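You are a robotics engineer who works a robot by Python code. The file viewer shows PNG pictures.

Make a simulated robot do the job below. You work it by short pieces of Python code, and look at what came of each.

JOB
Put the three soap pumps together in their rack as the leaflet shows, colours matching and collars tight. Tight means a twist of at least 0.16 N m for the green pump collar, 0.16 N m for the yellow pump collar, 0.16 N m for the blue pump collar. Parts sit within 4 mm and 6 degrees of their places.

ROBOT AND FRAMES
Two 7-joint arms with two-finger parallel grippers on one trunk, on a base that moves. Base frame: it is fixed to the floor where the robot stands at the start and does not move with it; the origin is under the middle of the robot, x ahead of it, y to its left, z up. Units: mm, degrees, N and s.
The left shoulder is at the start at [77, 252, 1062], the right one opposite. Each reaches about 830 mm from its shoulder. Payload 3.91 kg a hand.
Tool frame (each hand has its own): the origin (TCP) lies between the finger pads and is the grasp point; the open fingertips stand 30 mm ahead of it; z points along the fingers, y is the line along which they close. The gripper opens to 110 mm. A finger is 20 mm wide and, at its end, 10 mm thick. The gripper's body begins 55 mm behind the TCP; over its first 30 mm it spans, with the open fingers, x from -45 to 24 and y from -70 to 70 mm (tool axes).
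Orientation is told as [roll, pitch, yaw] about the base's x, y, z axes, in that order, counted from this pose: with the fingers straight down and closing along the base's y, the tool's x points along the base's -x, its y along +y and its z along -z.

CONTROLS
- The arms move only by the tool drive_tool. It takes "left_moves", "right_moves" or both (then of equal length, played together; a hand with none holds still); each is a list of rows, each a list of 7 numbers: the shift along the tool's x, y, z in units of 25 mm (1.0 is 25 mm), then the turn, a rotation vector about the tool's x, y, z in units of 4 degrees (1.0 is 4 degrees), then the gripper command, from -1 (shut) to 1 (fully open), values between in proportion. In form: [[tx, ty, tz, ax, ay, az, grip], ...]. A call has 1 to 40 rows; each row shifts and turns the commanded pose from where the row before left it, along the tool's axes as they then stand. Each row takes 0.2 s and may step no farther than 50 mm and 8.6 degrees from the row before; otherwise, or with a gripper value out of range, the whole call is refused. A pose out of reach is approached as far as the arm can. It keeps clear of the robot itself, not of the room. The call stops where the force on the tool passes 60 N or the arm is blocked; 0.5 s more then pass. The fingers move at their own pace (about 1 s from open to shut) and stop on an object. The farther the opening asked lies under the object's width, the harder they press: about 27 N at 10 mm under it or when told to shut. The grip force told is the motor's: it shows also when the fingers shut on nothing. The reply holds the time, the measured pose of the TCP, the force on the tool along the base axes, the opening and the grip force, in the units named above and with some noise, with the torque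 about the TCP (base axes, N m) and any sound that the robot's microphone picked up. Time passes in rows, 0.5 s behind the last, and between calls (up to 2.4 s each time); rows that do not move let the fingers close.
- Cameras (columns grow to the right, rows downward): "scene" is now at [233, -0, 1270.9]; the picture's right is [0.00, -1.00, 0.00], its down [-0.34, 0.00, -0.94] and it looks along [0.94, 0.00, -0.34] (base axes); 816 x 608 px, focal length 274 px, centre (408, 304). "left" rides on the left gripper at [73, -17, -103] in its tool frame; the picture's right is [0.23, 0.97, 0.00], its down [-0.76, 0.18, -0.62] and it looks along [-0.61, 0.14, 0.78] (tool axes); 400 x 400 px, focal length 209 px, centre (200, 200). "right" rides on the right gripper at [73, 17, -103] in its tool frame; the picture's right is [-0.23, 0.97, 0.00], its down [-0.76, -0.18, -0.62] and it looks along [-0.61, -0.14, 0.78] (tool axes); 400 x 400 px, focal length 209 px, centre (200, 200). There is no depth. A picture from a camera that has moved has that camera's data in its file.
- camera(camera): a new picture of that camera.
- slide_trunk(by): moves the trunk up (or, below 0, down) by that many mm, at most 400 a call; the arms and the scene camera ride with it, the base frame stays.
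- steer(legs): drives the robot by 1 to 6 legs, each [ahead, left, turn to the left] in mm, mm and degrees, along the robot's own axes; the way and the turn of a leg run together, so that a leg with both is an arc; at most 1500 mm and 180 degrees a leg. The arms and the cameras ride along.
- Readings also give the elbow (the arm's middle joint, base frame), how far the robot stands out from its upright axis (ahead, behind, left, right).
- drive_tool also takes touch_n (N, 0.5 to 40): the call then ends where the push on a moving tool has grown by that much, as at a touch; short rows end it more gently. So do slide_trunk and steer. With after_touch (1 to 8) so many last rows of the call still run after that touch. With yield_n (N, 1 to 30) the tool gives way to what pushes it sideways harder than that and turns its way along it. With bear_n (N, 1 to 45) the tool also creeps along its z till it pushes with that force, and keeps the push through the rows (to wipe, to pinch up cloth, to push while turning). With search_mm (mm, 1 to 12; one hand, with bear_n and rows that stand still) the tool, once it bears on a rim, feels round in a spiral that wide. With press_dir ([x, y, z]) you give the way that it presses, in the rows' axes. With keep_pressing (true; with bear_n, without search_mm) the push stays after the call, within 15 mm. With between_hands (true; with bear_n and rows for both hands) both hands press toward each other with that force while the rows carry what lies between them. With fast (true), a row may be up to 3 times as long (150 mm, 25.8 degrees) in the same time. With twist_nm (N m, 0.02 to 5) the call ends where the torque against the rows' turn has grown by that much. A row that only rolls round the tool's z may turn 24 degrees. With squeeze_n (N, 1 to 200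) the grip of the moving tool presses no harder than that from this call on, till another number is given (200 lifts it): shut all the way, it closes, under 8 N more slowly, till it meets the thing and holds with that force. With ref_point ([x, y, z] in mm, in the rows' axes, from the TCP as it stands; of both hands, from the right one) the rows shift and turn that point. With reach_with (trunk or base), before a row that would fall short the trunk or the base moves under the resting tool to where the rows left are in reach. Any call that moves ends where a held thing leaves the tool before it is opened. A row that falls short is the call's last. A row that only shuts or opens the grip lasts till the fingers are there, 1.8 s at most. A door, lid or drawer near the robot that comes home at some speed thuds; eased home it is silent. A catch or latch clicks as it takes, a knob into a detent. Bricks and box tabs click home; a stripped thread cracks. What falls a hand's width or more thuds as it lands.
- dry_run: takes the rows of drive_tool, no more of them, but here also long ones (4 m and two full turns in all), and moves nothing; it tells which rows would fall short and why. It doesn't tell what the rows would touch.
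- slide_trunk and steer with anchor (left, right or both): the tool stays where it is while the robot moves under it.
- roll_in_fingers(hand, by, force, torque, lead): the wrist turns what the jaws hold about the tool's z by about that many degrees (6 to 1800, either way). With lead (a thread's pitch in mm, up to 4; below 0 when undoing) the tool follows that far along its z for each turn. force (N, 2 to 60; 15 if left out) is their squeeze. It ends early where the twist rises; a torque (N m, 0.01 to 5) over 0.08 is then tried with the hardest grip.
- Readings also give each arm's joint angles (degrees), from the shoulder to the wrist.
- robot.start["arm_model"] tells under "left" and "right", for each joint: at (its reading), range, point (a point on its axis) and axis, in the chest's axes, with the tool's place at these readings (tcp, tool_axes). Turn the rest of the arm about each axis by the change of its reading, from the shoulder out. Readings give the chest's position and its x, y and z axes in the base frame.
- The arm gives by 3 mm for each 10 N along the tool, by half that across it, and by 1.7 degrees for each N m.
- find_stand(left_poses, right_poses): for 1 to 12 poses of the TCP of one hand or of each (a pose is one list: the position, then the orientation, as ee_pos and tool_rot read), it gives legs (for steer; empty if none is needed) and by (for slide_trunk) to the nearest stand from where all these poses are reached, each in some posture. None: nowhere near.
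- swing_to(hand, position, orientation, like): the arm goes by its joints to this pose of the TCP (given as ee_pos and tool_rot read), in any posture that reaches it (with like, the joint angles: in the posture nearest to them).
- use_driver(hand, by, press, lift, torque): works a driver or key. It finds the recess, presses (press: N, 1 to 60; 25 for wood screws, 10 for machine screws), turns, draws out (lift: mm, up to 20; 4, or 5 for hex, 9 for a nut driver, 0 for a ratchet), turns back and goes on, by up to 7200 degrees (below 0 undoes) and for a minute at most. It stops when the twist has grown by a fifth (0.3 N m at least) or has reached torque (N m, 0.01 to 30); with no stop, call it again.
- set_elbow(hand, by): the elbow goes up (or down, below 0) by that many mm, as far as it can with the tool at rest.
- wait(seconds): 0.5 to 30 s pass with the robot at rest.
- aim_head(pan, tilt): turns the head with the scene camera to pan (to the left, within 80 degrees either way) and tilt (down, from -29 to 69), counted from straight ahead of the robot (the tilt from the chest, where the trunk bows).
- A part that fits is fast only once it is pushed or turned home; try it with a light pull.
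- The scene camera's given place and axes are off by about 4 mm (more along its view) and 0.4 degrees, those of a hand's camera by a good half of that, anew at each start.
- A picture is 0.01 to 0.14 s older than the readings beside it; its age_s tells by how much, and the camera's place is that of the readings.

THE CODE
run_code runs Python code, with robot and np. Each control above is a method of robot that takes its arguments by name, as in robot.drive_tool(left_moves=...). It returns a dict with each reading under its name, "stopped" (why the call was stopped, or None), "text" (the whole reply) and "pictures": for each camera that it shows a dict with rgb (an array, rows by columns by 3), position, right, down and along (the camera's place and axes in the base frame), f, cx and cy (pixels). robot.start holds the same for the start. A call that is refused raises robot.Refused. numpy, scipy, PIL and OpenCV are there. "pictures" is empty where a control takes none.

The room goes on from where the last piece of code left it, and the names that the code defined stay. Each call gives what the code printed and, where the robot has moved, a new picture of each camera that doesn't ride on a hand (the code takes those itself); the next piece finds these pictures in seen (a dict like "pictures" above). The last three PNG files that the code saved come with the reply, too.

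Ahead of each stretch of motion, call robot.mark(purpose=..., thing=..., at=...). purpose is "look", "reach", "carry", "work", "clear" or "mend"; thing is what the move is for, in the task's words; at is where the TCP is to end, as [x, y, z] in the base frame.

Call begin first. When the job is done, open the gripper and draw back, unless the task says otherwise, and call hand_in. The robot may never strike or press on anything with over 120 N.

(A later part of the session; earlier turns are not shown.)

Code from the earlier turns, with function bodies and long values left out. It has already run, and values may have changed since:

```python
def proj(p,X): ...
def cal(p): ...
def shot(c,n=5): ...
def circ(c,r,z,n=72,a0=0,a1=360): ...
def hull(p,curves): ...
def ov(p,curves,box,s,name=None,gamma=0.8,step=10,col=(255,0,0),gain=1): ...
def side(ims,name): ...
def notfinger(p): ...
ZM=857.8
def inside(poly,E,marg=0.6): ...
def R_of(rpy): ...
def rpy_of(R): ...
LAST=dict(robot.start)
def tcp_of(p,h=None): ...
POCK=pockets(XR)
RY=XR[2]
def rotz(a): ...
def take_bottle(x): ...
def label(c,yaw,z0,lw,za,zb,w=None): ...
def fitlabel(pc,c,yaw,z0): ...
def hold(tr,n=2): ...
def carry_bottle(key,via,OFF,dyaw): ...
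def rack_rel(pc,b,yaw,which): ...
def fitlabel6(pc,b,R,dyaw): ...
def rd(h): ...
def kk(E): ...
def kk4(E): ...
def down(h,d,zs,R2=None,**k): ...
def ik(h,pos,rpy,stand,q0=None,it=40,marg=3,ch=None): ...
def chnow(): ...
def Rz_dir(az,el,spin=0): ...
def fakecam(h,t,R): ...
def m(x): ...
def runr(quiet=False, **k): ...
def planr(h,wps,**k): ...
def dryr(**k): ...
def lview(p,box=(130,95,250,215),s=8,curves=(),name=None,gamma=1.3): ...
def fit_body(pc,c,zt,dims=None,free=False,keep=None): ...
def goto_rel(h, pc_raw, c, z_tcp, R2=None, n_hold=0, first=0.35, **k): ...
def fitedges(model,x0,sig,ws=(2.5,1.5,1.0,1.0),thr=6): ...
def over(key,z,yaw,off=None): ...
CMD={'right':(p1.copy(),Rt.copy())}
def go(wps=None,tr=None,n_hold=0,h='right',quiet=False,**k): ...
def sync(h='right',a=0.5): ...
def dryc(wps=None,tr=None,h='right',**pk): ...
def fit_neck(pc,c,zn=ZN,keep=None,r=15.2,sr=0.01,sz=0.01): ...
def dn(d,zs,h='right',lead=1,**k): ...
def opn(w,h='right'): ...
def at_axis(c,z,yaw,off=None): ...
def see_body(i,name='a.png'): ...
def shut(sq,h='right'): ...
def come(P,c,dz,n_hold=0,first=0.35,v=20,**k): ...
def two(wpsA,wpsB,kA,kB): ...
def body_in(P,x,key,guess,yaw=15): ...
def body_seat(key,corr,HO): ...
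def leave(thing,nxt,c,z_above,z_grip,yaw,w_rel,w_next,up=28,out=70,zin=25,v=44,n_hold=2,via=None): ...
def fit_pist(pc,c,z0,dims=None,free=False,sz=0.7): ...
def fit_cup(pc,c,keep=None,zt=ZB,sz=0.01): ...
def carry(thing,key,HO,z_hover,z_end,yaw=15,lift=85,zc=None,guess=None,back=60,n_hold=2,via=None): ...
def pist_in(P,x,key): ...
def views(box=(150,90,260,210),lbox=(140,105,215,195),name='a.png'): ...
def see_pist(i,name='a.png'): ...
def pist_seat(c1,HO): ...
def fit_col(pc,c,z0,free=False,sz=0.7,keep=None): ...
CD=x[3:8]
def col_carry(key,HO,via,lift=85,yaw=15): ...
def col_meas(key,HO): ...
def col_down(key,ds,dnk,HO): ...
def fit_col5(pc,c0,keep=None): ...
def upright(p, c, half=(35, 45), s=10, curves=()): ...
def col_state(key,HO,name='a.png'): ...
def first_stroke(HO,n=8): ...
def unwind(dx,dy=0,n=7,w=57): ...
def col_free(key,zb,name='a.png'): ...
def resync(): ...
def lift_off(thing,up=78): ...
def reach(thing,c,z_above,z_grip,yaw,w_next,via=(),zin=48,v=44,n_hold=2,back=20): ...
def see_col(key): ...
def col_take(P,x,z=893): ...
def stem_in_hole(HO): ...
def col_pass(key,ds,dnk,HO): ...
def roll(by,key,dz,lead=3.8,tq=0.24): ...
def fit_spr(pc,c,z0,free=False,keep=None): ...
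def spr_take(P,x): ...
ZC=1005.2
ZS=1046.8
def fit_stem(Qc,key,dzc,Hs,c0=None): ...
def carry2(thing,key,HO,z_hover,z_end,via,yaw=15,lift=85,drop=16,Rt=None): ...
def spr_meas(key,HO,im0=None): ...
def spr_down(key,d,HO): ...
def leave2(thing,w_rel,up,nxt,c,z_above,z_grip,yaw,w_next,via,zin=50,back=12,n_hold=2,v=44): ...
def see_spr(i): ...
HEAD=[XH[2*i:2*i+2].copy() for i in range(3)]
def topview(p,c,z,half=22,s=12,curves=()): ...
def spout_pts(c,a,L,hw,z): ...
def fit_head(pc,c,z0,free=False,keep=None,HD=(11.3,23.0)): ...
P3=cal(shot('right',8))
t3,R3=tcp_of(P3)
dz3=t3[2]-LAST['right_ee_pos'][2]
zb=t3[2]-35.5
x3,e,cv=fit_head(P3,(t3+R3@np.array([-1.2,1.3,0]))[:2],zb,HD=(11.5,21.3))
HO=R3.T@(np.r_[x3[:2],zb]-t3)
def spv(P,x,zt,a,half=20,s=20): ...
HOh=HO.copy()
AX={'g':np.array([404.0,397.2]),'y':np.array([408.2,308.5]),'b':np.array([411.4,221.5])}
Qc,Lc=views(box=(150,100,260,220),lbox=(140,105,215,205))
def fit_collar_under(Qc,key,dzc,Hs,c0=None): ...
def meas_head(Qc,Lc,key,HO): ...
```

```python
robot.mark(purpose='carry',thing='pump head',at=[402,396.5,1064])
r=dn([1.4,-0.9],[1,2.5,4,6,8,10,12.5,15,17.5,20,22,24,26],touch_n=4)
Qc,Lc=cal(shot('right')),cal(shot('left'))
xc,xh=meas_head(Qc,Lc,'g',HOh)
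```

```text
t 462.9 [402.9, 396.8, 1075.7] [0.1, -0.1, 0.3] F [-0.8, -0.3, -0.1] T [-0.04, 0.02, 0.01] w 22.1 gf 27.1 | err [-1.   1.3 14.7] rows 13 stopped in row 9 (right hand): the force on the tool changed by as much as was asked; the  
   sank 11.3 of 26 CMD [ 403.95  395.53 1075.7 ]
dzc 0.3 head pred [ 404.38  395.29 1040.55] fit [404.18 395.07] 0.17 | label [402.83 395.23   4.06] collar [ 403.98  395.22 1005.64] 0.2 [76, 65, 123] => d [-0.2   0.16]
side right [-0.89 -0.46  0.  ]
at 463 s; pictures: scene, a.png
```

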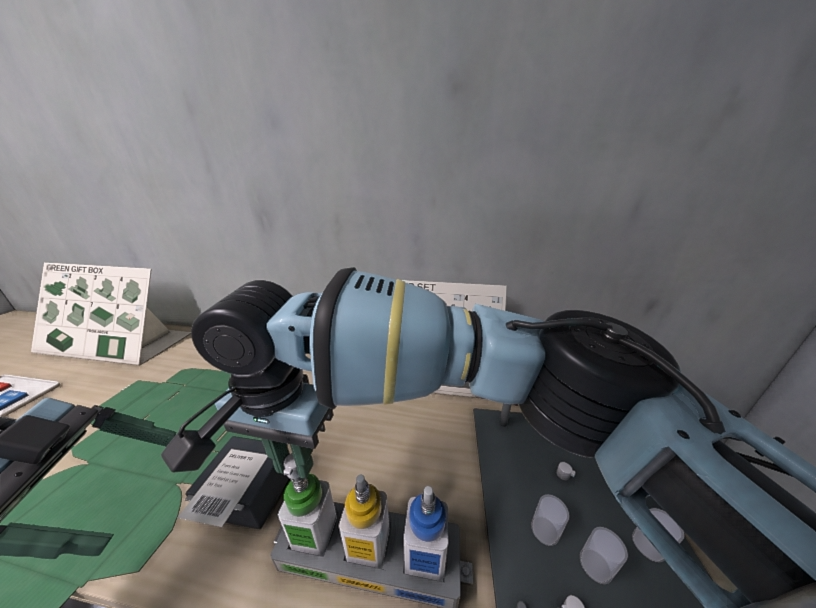

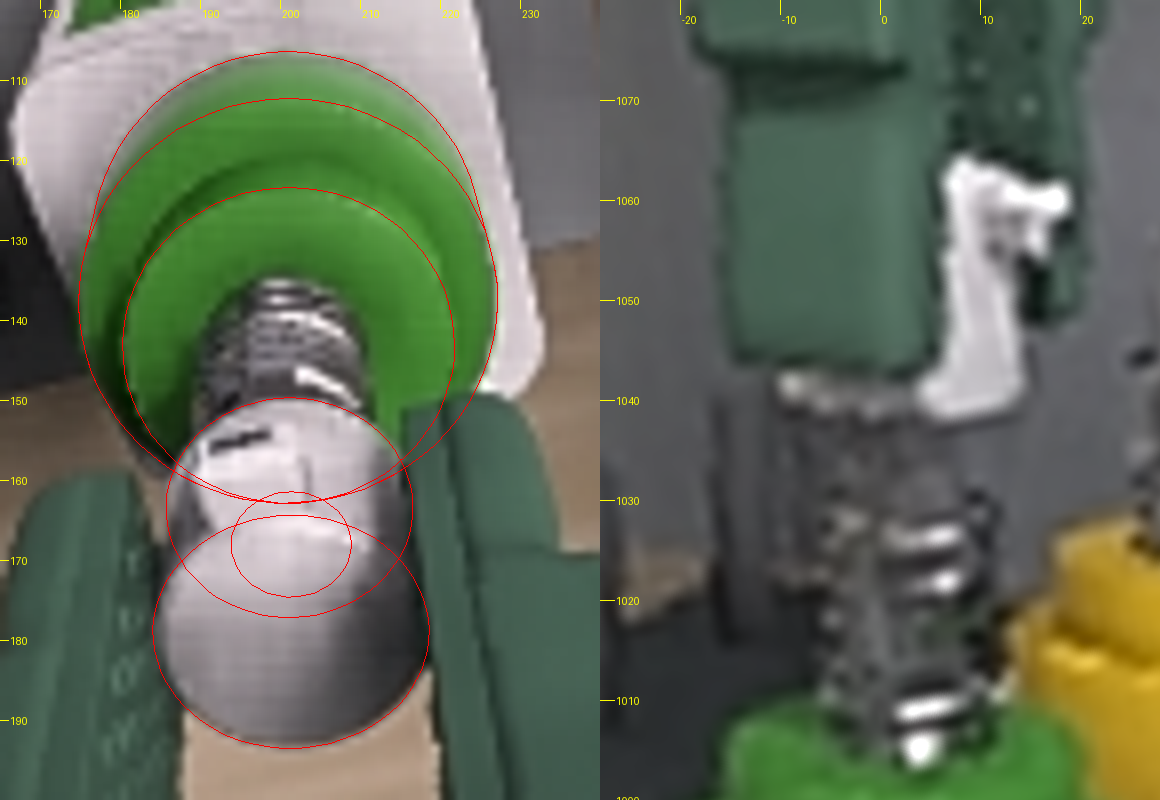

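```python
robot.mark(purpose='work',thing='pump head',at=[403,396.5,1064])
r=dn([0,0],[0]*7,bear_n=20)
print(r['text'][-500:])
Qc,Lc=cal(shot('right')),cal(shot('left'))
xc,xh=meas_head(Qc,Lc,'g',HOh)
```

```text
t 464.5 [400.2, 397.1, 1065.5] [0.4, -0.1, 0.4] F [0.4, 0.5, 18.8] T [-0.02, -0.04, -0.02] w 22.2 gf 27.3 | err [ -3.7   1.6 -10.2] rows 7  ['heard: snap']
   sank 10.2 of 0 CMD [ 403.95  395.53 1065.5 ]
width: 22.2
right_grasp_force: 27.3
right_joint angles: [116.0, -13.0, -85.0, 76.9, 94.3, -94.5, 100.0]
right_elbow: [428.1, 87.7, 1228.5]
right joints allow a turn about the tool's z of: [70.0, -270.0]
trunk travel left (down, up): [-451.0, 64.0]
robot x, y, heading: [41.1, 173.6, 10.1]
stands out: [445.0, 280.0, 650.0, 318.0]
chest position: [72.4, 176.1, 1200.7]
chest axes: [[0.9226, 0.1627, -0.3498], [-0.1735, 0.9848, 0.0004], [0.3446, 0.0603, 0.9368]]
head pan, tilt: [1.8, 26.8]
heard: snap
dzc -1.0 head pred [ 402.46  397.41 1029.04] fit [402.53 397.08] 0.18 | label [401.48 397.55   4.07] collar [ 402.65  397.52 1004.11] 0.2 [71, 69, 112] => d [0.12 0.44]
side right [-0.89 -0.46  0.  ]
at 465 s; pictures: scene, a.png
```

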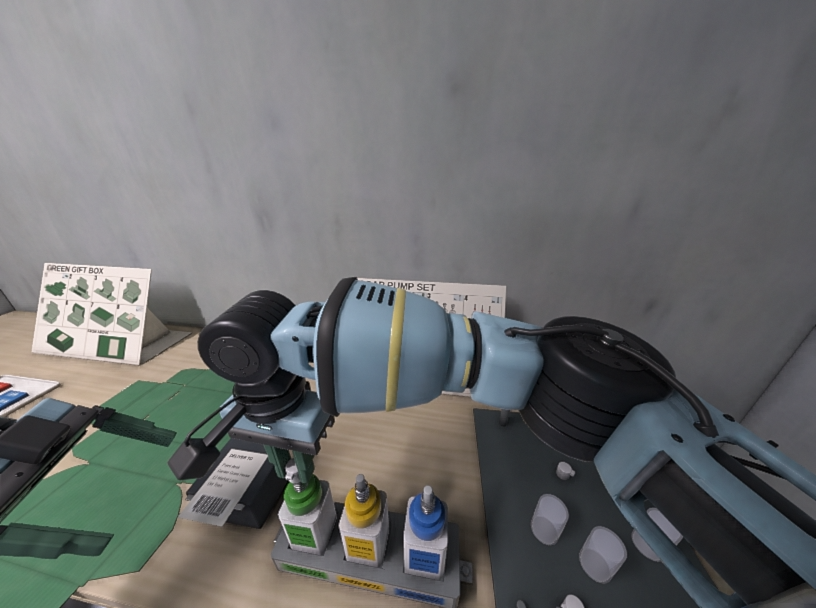

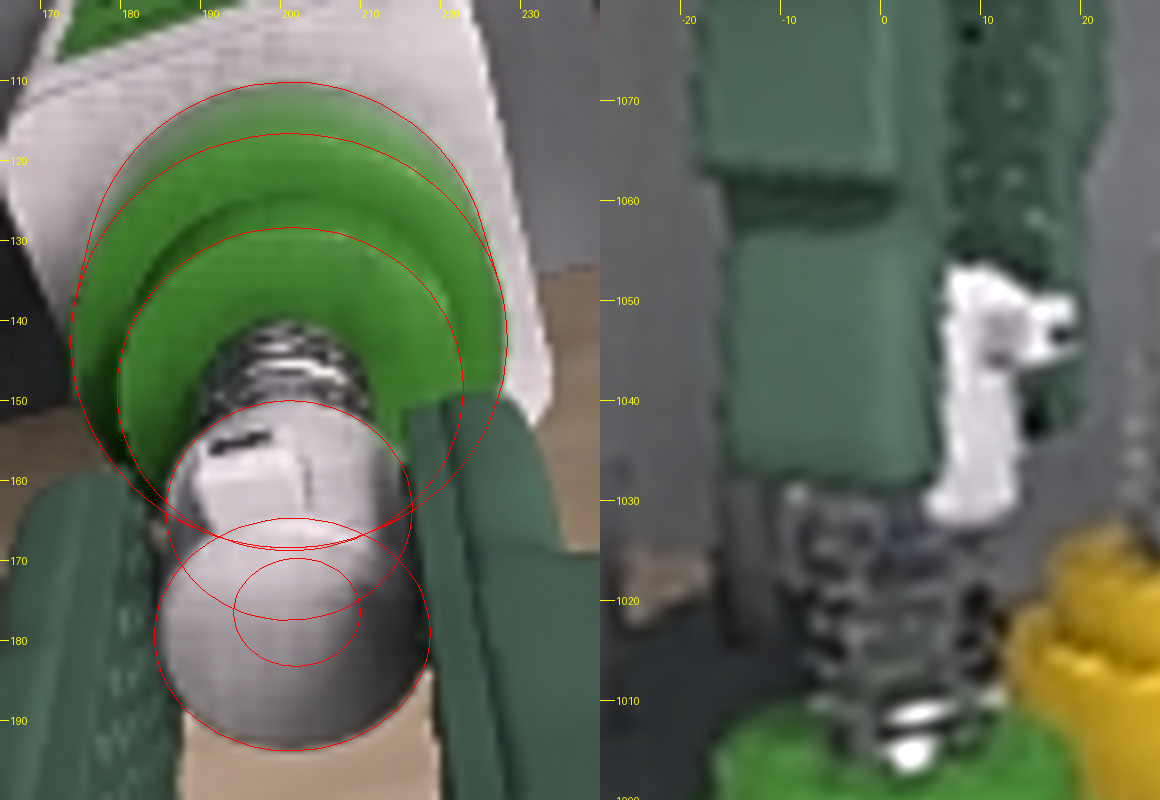

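```python
resync(); CMD['right']=(CMD['right'][0]+[1.2,-0.8,0],R_of([0,0,0.3]))
r=leave2('pump head',40,34,'pump head',HEAD[1]+[0.5,0],926,893,60,44,via=[(485,300,1090),(565,100,1020)])
def look_head(c,a0,name='a.png',n=6):
    P=cal(shot('right',n)); t,R=tcp_of(P); dzc=t[2]-LAST['right_ee_pos'][2]; z0=ZM+0.7*dzc
    x,e,cv=fit_head(P,c,z0,HD=(11.5,21.3)); print(x,round(e,2),'dzc',round(dzc,1))
    side([ov(P,cv,(165,110,240,185),10,None,gamma=1.2),spv(P,x,z0+20.3,a0,half=24,s=16)],name); return P,x
P,x=look_head(HEAD[1]+[0.5,0],240)
```

```text
t 470.0 [600.8, -26.7, 917.0] [0.2, 0.0, 59.8] F [0.6, -0.3, 0.8] T [-0.01, 0.05, 0.0] w 43.4 gf 0.0 | err [ 1. -0. -9.] rows 21  
elbow [403.1, -260.5, 1146.9] [99.5, 50.3, -88.9, 95.3, 82.4, -83.3, -4.4]
[598.25 -23.89  11.5   21.3 ] 0.28 dzc 0.4
at 470 s; pictures: scene, a.png
```

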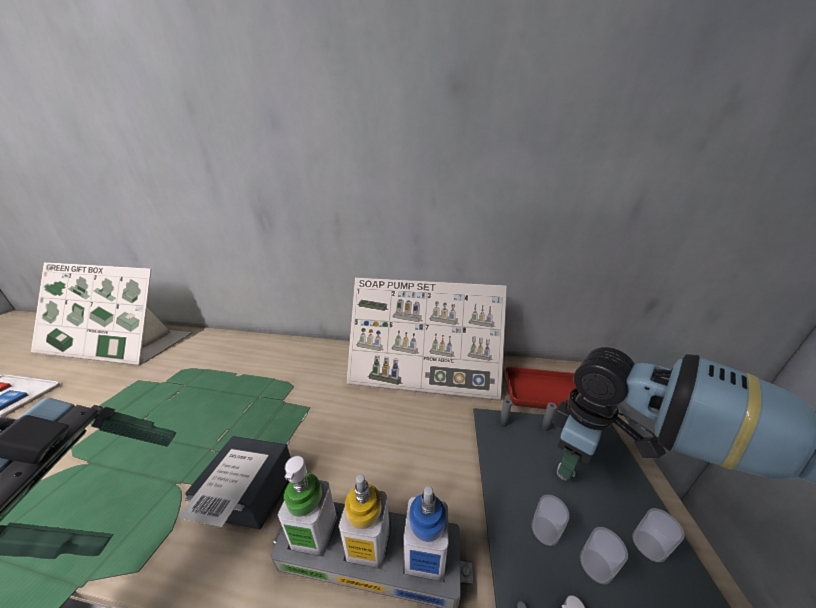

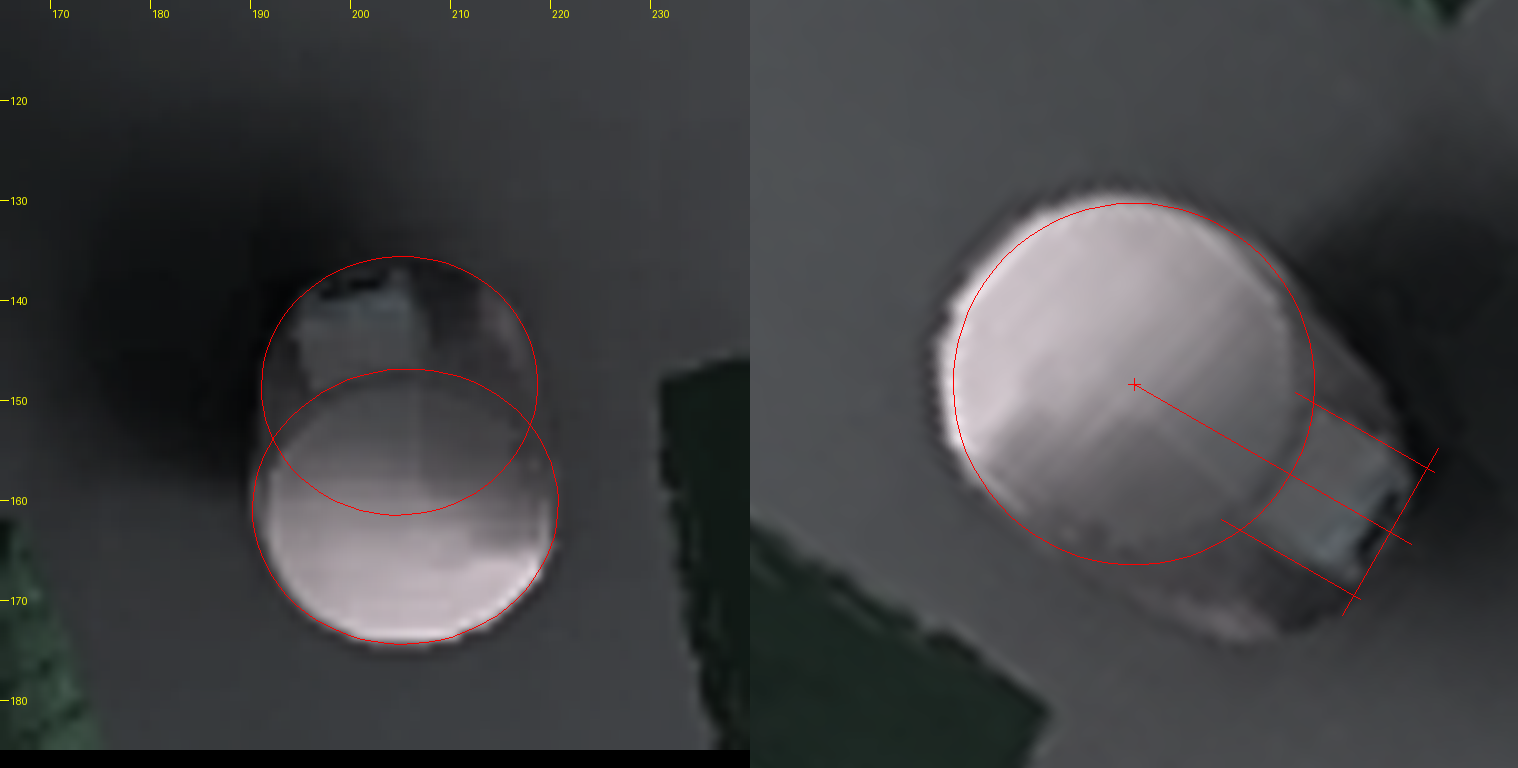

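```python
CMD['right']=(np.r_[CMD['right'][0][:2],917.0],CMD['right'][1])
robot.mark(purpose='reach',thing='pump head',at=[x[0],x[1],893])
r=come(P,x[:2]+[0.2,0.2],893-LAST['right_ee_pos'][2],n_hold=1)
def grab_head(c,a0):
    P2=cal(shot('right')); t2,R2=tcp_of(P2); dz2=t2[2]-LAST['right_ee_pos'][2]
    x2,e,cv=fit_head(P2,c,ZM+0.7*dz2,HD=(11.5,21.3)); o=R2.T@(np.r_[x2[:2],ZM+0.7*dz2]-t2); print('before shut',x2[:2],round(e,2),'in tool',o)
    assert abs(o[0]+0.6)<3 and abs(o[1]-1.3)<3
    r=shut(26)
    P3=cal(shot('right',8)); t3,R3=tcp_of(P3); zb=t3[2]-o[2]
    x3,e,cv=fit_head(P3,(t3+R3@np.array([o[0],0.9,0]))[:2],zb,HD=(11.5,21.3)); HO=R3.T@(np.r_[x3[:2],zb]-t3); print(x3,round(e,2),'in tool',HO,'cam yaw',rpy_of(R3))
    side([ov(P3,cv,(170,135,235,205),11,None,gamma=1.0),spv(P3,x3,zb+20.3,a0)],'a.png'); return HO,P3,x3
HOh,P3,x3=grab_head(x[:2],240)
```

```text
shift [-1.97  1.87] dz -24.0
t 471.1 [598.9, -26.1, 893.1] [0.2, 0.1, 59.7] F [0.0, 0.2, 0.1] T [-0.05, -0.02, -0.03] w 43.4 gf 0.2 | err [ 1.1 -1.3  0.1] rows 5  
before shut [598.24 -25.18] 0.2 in tool [-0.45  0.59 35.61]
t 471.9 [598.9, -26.1, 893.0] F [0.4, 0.4, -0.7] w 22.1 gf 27.1 
[597.62 -24.66  11.5   21.3 ] 0.2 in tool [-0.68  0.72 35.62] cam yaw [ 0.36  0.05 60.22]
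at 472 s; pictures: scene, a.png
```

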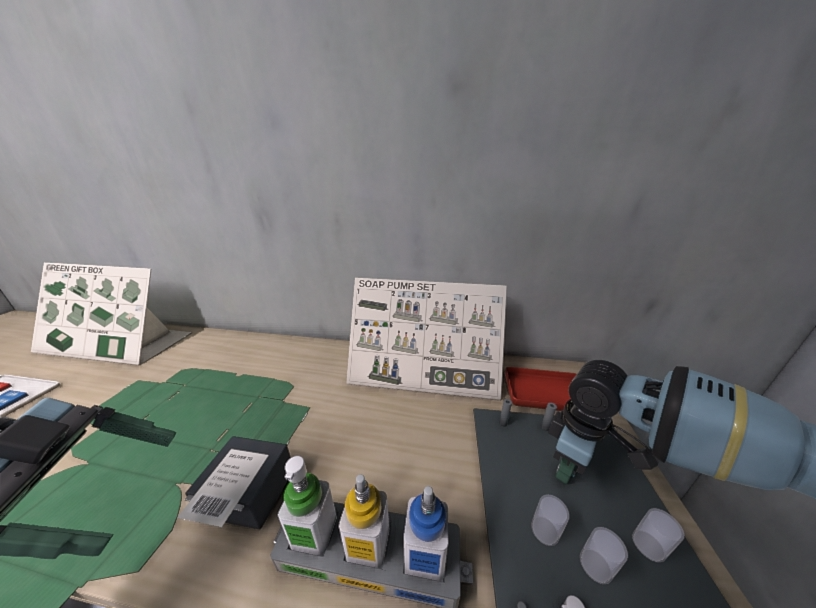

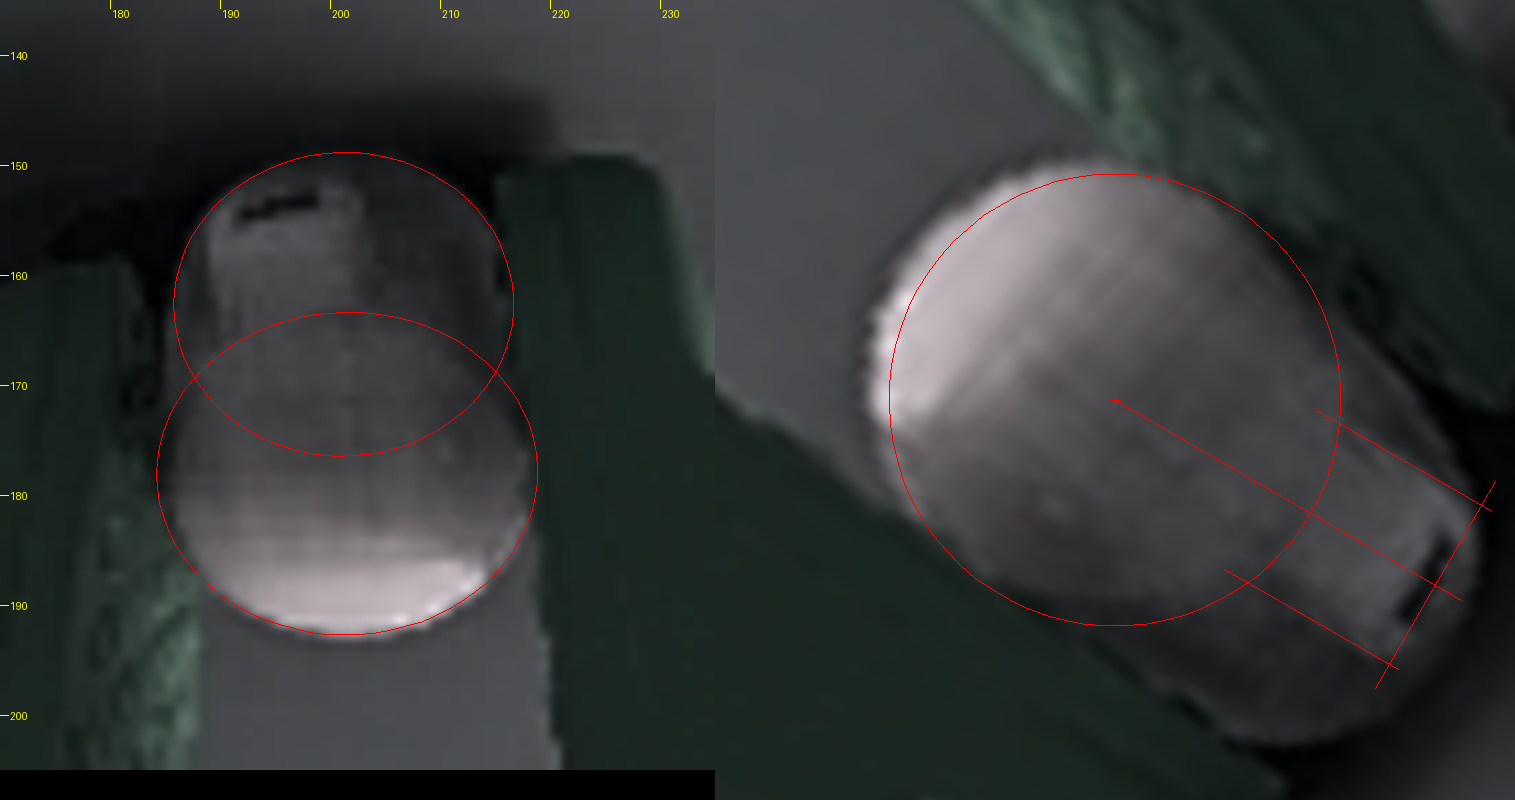

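```python
sync(a=0.7)
r=carry2('pump head','y',HOh,1087,1064,via=[(535,130,1070),(460,268,1112)],yaw=3.0,lift=80)
Qc,Lc=cal(shot('right')),cal(shot('left'))
xc,xh=meas_head(Qc,Lc,'y',HOh)
```

```text
t 476.1 [409.0, 307.6, 1087.7] [-0.1, 0.0, 2.9] F [1.0, 0.5, -0.1] T [-0.01, 0.0, -0.02] w 22.1 gf 26.4 | err [ 1.4 -0.1  0.7] rows 20  
elbow [458.7, 3.9, 1241.3]
dzc 0.6 head pred [ 409.5   307.91 1052.71] fit [409.29 307.8 ] 0.19 | label [406.31 308.58   3.49] collar [ 407.5   308.45 1005.59] 0.36 [91, 83, 132] => d [-1.8   0.65]
side right [-0.93 -0.37  0.  ]
at 476 s; pictures: scene, a.png
```

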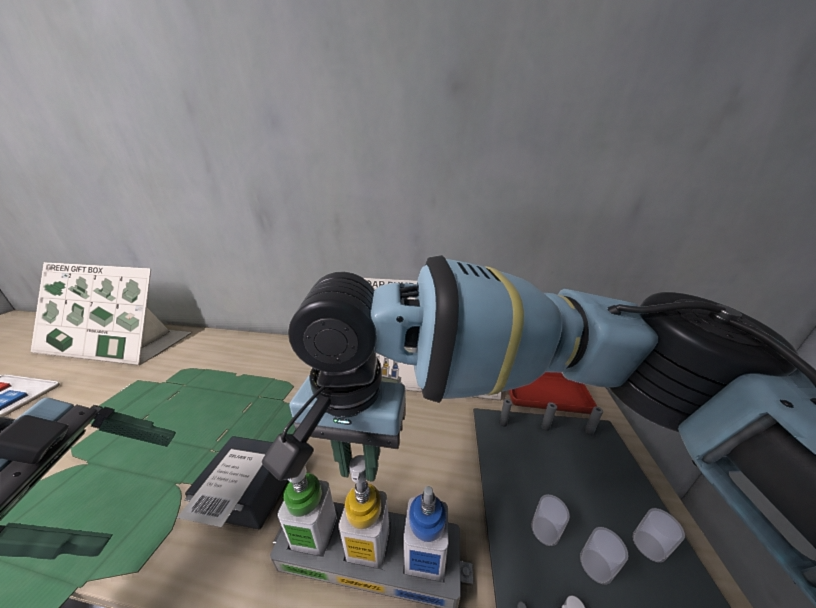

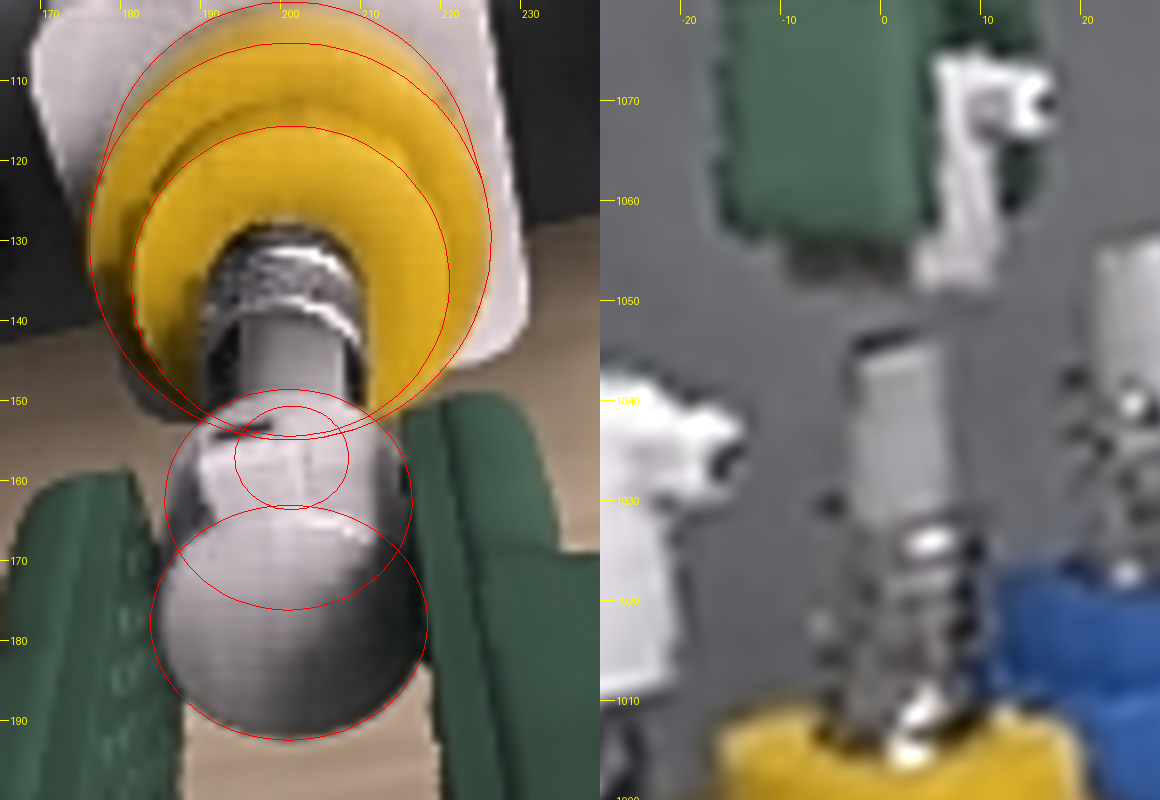

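```python
robot.mark(purpose='carry',thing='pump head',at=[407.5,308.3,1075])
r=dn([-1.5,0.65],[1,2.5,4.5,6.5,8.5,10.5,13,15.5,18,20],touch_n=4)
Qc,Lc=cal(shot('right')),cal(shot('left'))
xc,xh=meas_head(Qc,Lc,'y',HOh)
```

```text
t 478.3 [407.3, 309.8, 1076.4] [-0.1, 0.0, 2.7] F [-0.5, -0.7, -0.7] T [0.0, -0.01, -0.03] w 22.1 gf 26.6 | err [1.2 1.4 9.4] rows 10 stopped in row 9 (right hand): the force on the tool changed by as much as was asked; the  
   sank 11.3 of 20 CMD [ 406.05  308.39 1075.7 ]
dzc -0.3 head pred [ 407.69  308.94 1040.53] fit [407.46 308.86] 0.19 | label [406.46 308.29   3.58] collar [ 407.91  308.09 1004.46] 0.19 [82, 88, 122] => d [ 0.45 -0.77]
side right [-0.93 -0.38  0.  ]
at 478 s; pictures: scene, a.png
```

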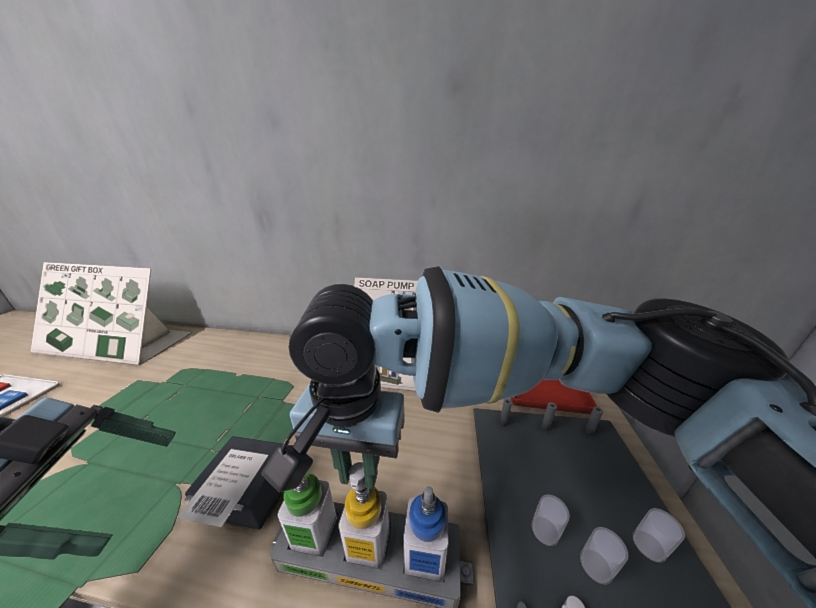

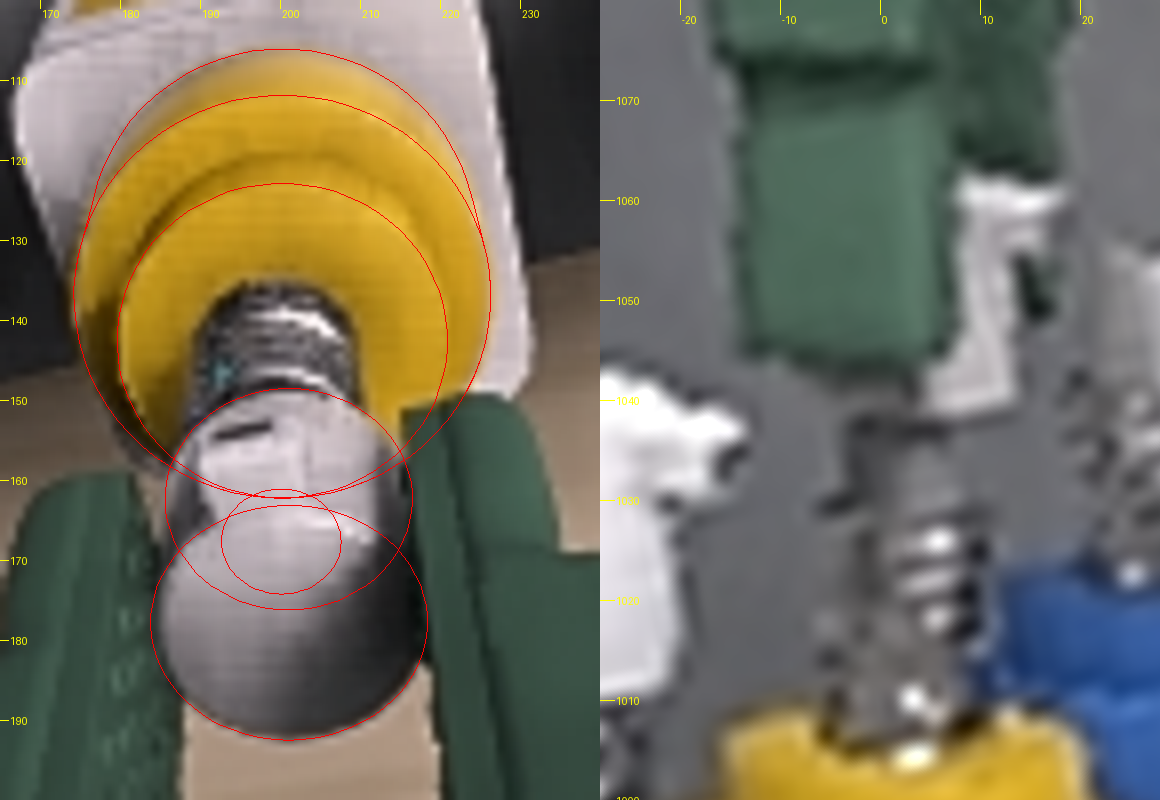

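```python
robot.mark(purpose='work',thing='pump head',at=[407.5,309,1065])
r=dn([0.6,-0.7],[0]*7,bear_n=20)
Qc,Lc=cal(shot('right')),cal(shot('left'))
xc,xh=meas_head(Qc,Lc,'y',HOh)
rr=robot.camera(camera='right'); print({k:v for k,v in rr.items() if k.startswith('right_')})
```

```text
t 479.9 [407.1, 308.6, 1064.8] [0.1, -0.1, 2.8] F [0.4, 0.4, 18.5] T [0.01, -0.02, -0.01] w 22.2 gf 26.8 | err [  0.4   0.9 -10.9] rows 7  ['heard: snap']
   sank 11.6 of 0 CMD [ 406.65  307.69 1064.1 ]
dzc 0.0 head pred [ 407.02  308.03 1029.19] fit [406.88 307.82] 0.18 | label [405.84 307.95   3.64] collar [ 407.25  307.8  1004.06] 0.2 [78, 92, 117] => d [ 0.37 -0.02]
side right [-0.93 -0.38  0.  ]
{}
at 480 s; pictures: scene, a.png
```

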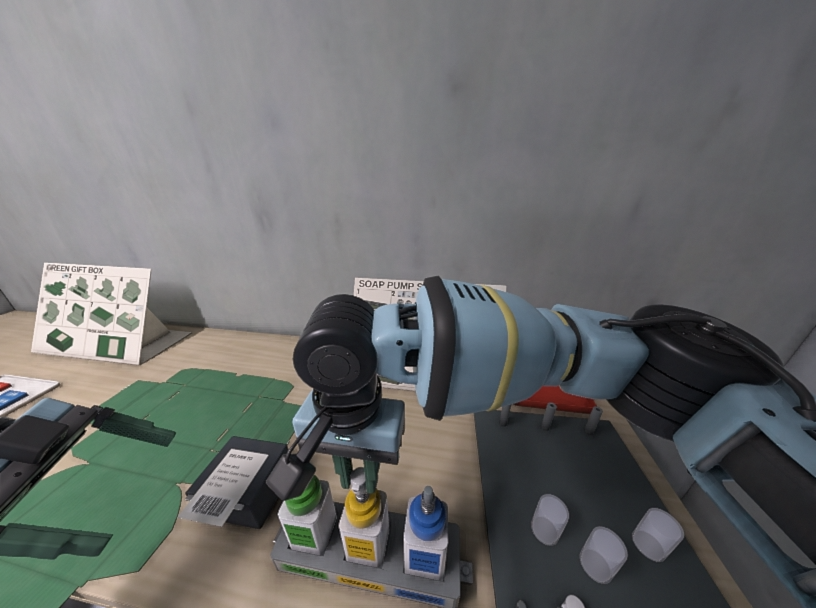

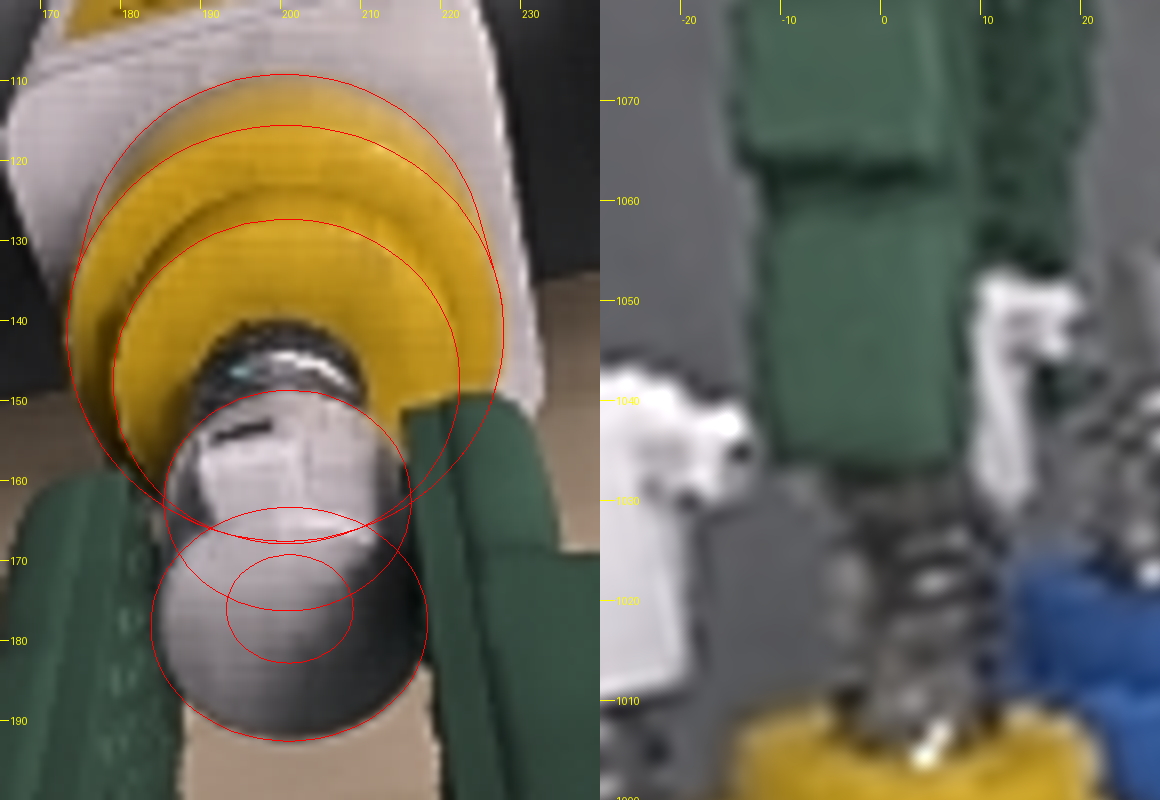

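```python
robot.mark(purpose='clear',thing='pump head',at=[407,308.5,1100])
r=opn(40); print(r['right_ee_pos'],r['right_contact_force'])
CMD['right']=(rd('right')[0],CMD['right'][1])
up=1100-CMD['right'][0][2]
r=leave2('pump head',None,up,'pump head',HEAD[2],926,893,-75,44,via=[(420,200,1100),(412,100,1045)])
P,x=look_head(HEAD[2],105)
```

```text
[406.3, 309.7, 1065.1] [0.9, 0.0, 0.0]
t 485.2 [395.7, 15.1, 915.8] [0.0, -0.3, -74.9] F [-0.4, -0.2, 0.0] T [0.02, 0.01, -0.04] w 42.8 gf 0.0 | err [ -1.   -2.6 -10.2] rows 21  
elbow [382.9, -287.6, 1152.7] [100.7, 56.2, -98.9, 137.7, 73.7, -83.0, 167.8]
[399.85  16.54  11.5   21.3 ] 0.18 dzc 1.3
at 485 s; pictures: scene, a.png
```

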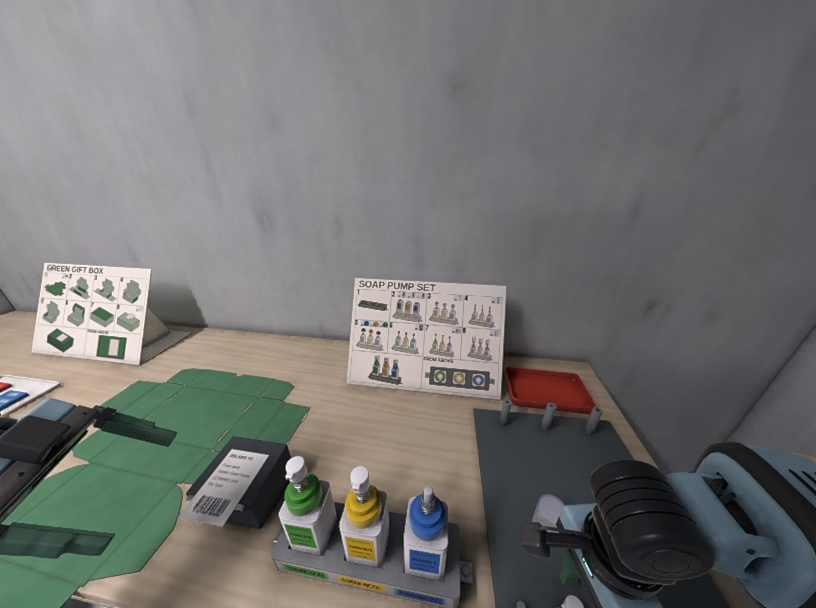

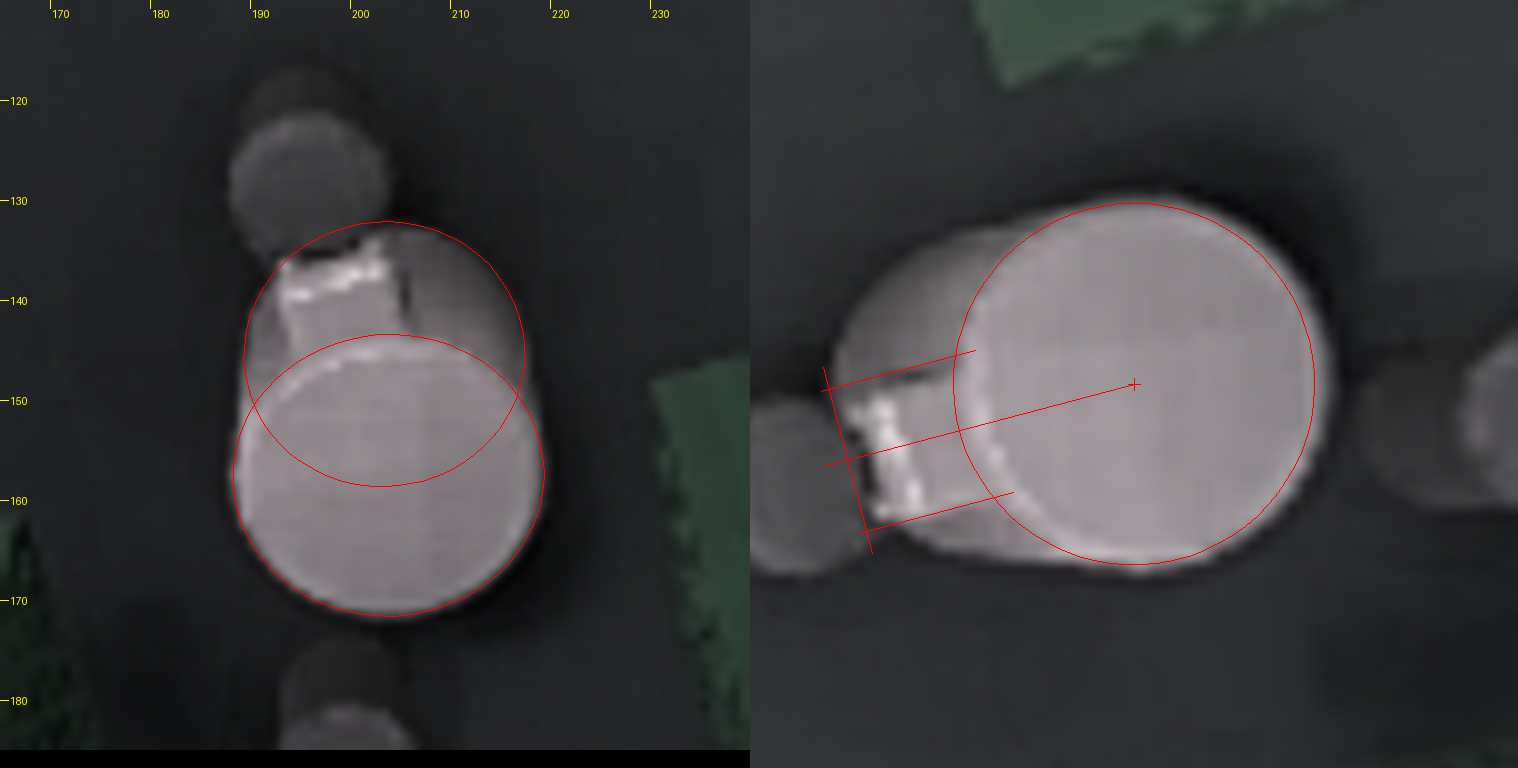

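```python
CMD['right']=(np.r_[CMD['right'][0][:2],LAST['right_ee_pos'][2]],CMD['right'][1])
robot.mark(purpose='reach',thing='pump head',at=[x[0],x[1],893])
r=come(P,x[:2],893-LAST['right_ee_pos'][2],n_hold=1)
HOh,P3,x3=grab_head(x[:2],106)
```

```text
shift [1.33 3.16] dz -22.8
t 486.4 [397.4, 17.9, 895.7] [0.0, -0.3, -74.9] F [-0.1, 0.4, -0.2] T [-0.01, -0.02, 0.03] w 42.8 gf 0.1 | err [-0.7 -2.9  2.7] rows 5  
before shut [399.19  15.25] 0.18 in tool [-1.61  1.49 37.58]
t 487.2 [397.3, 17.9, 895.6] F [0.4, 0.3, 0.5] w 22.1 gf 27.1 
[398.33  14.9   11.5   21.3 ] 0.18 in tool [-1.73  0.56 37.59] cam yaw [  0.15  -0.3  -74.74]
at 487 s; pictures: scene, a.png
```

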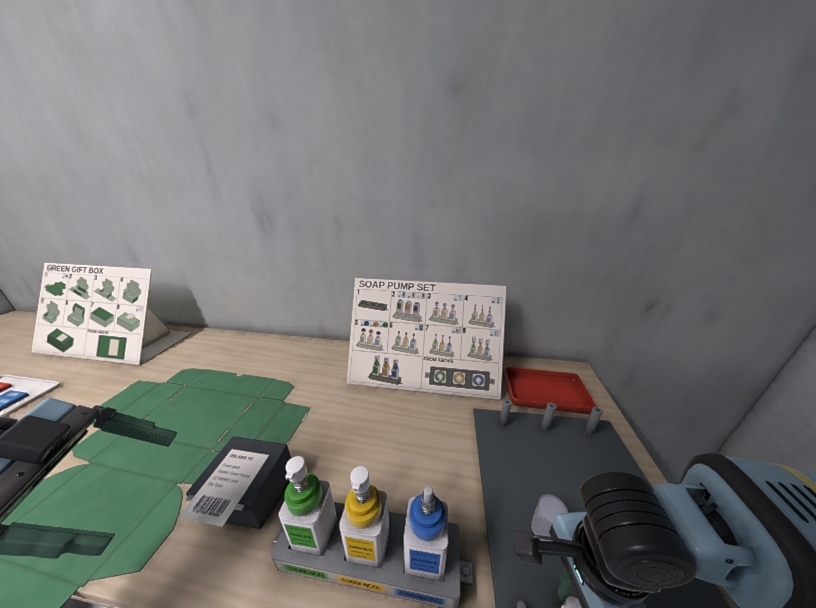

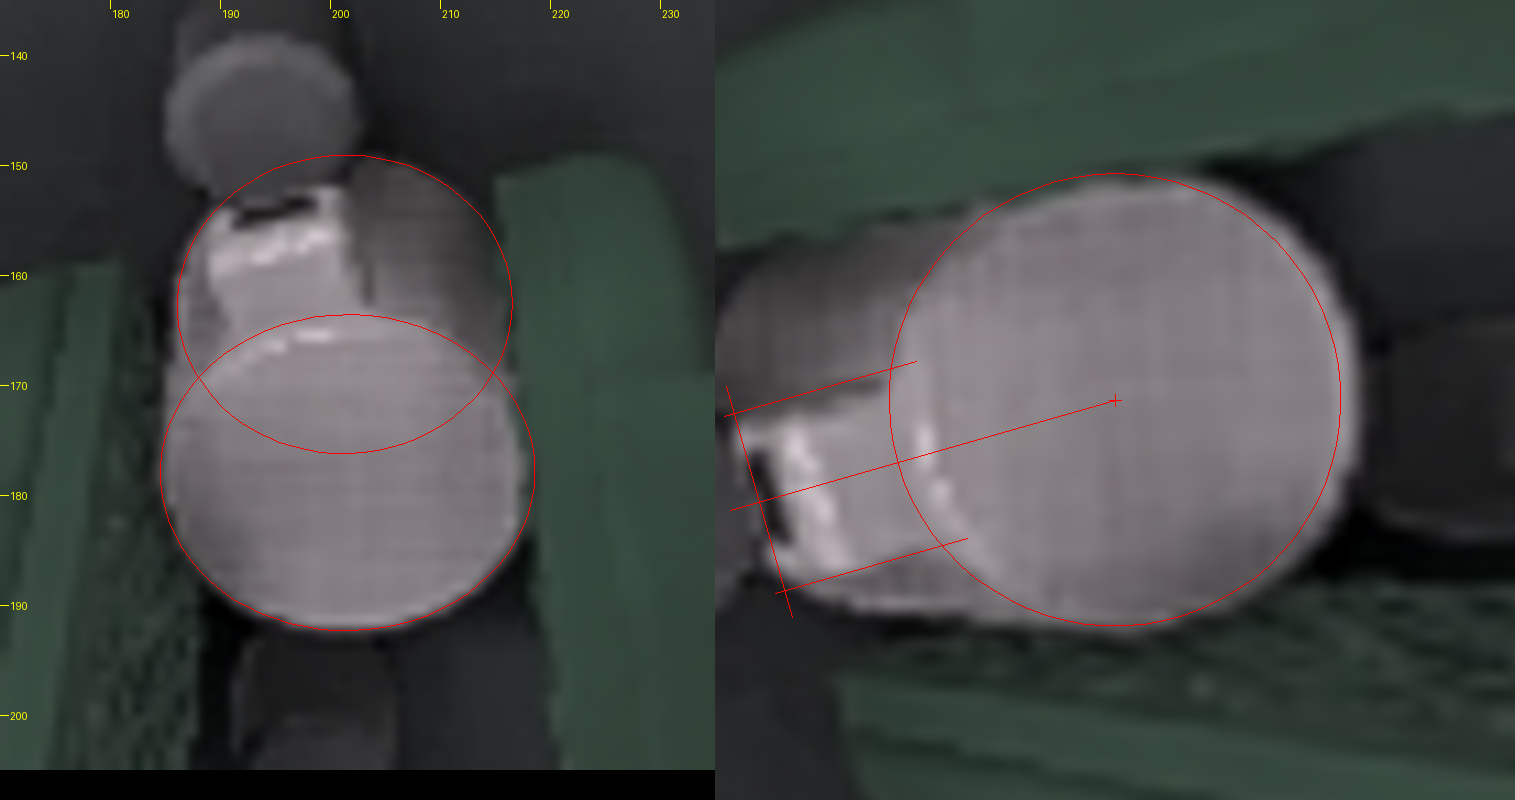

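```python
sync(a=0.7)
r=carry2('pump head','b',HOh,1089.5,1067,via=[(405,75,1070),(409,160,1112)],yaw=2.2,lift=80)
Qc,Lc=cal(shot('right')),cal(shot('left'))
xc,xh=meas_head(Qc,Lc,'b',HOh)
```

```text
t 491.5 [409.7, 222.1, 1090.2] [-0.1, -0.1, 2.0] F [-0.1, 0.1, 0.6] T [-0.02, -0.02, 0.0] w 22.1 gf 27.6 | err [0.  1.2 0.7] rows 21  
elbow [469.0, -77.0, 1241.5]
dzc 0.2 head pred [ 413.41  221.28 1052.82] fit [413.29 221.29] 0.17 | label [411.9  220.47   3.82] collar [ 413.05  220.45 1005.8 ] 0.19 [82, 75, 126] => d [-0.24 -0.84]
side right [-0.95 -0.32  0.  ]
at 492 s; pictures: scene, a.png
```

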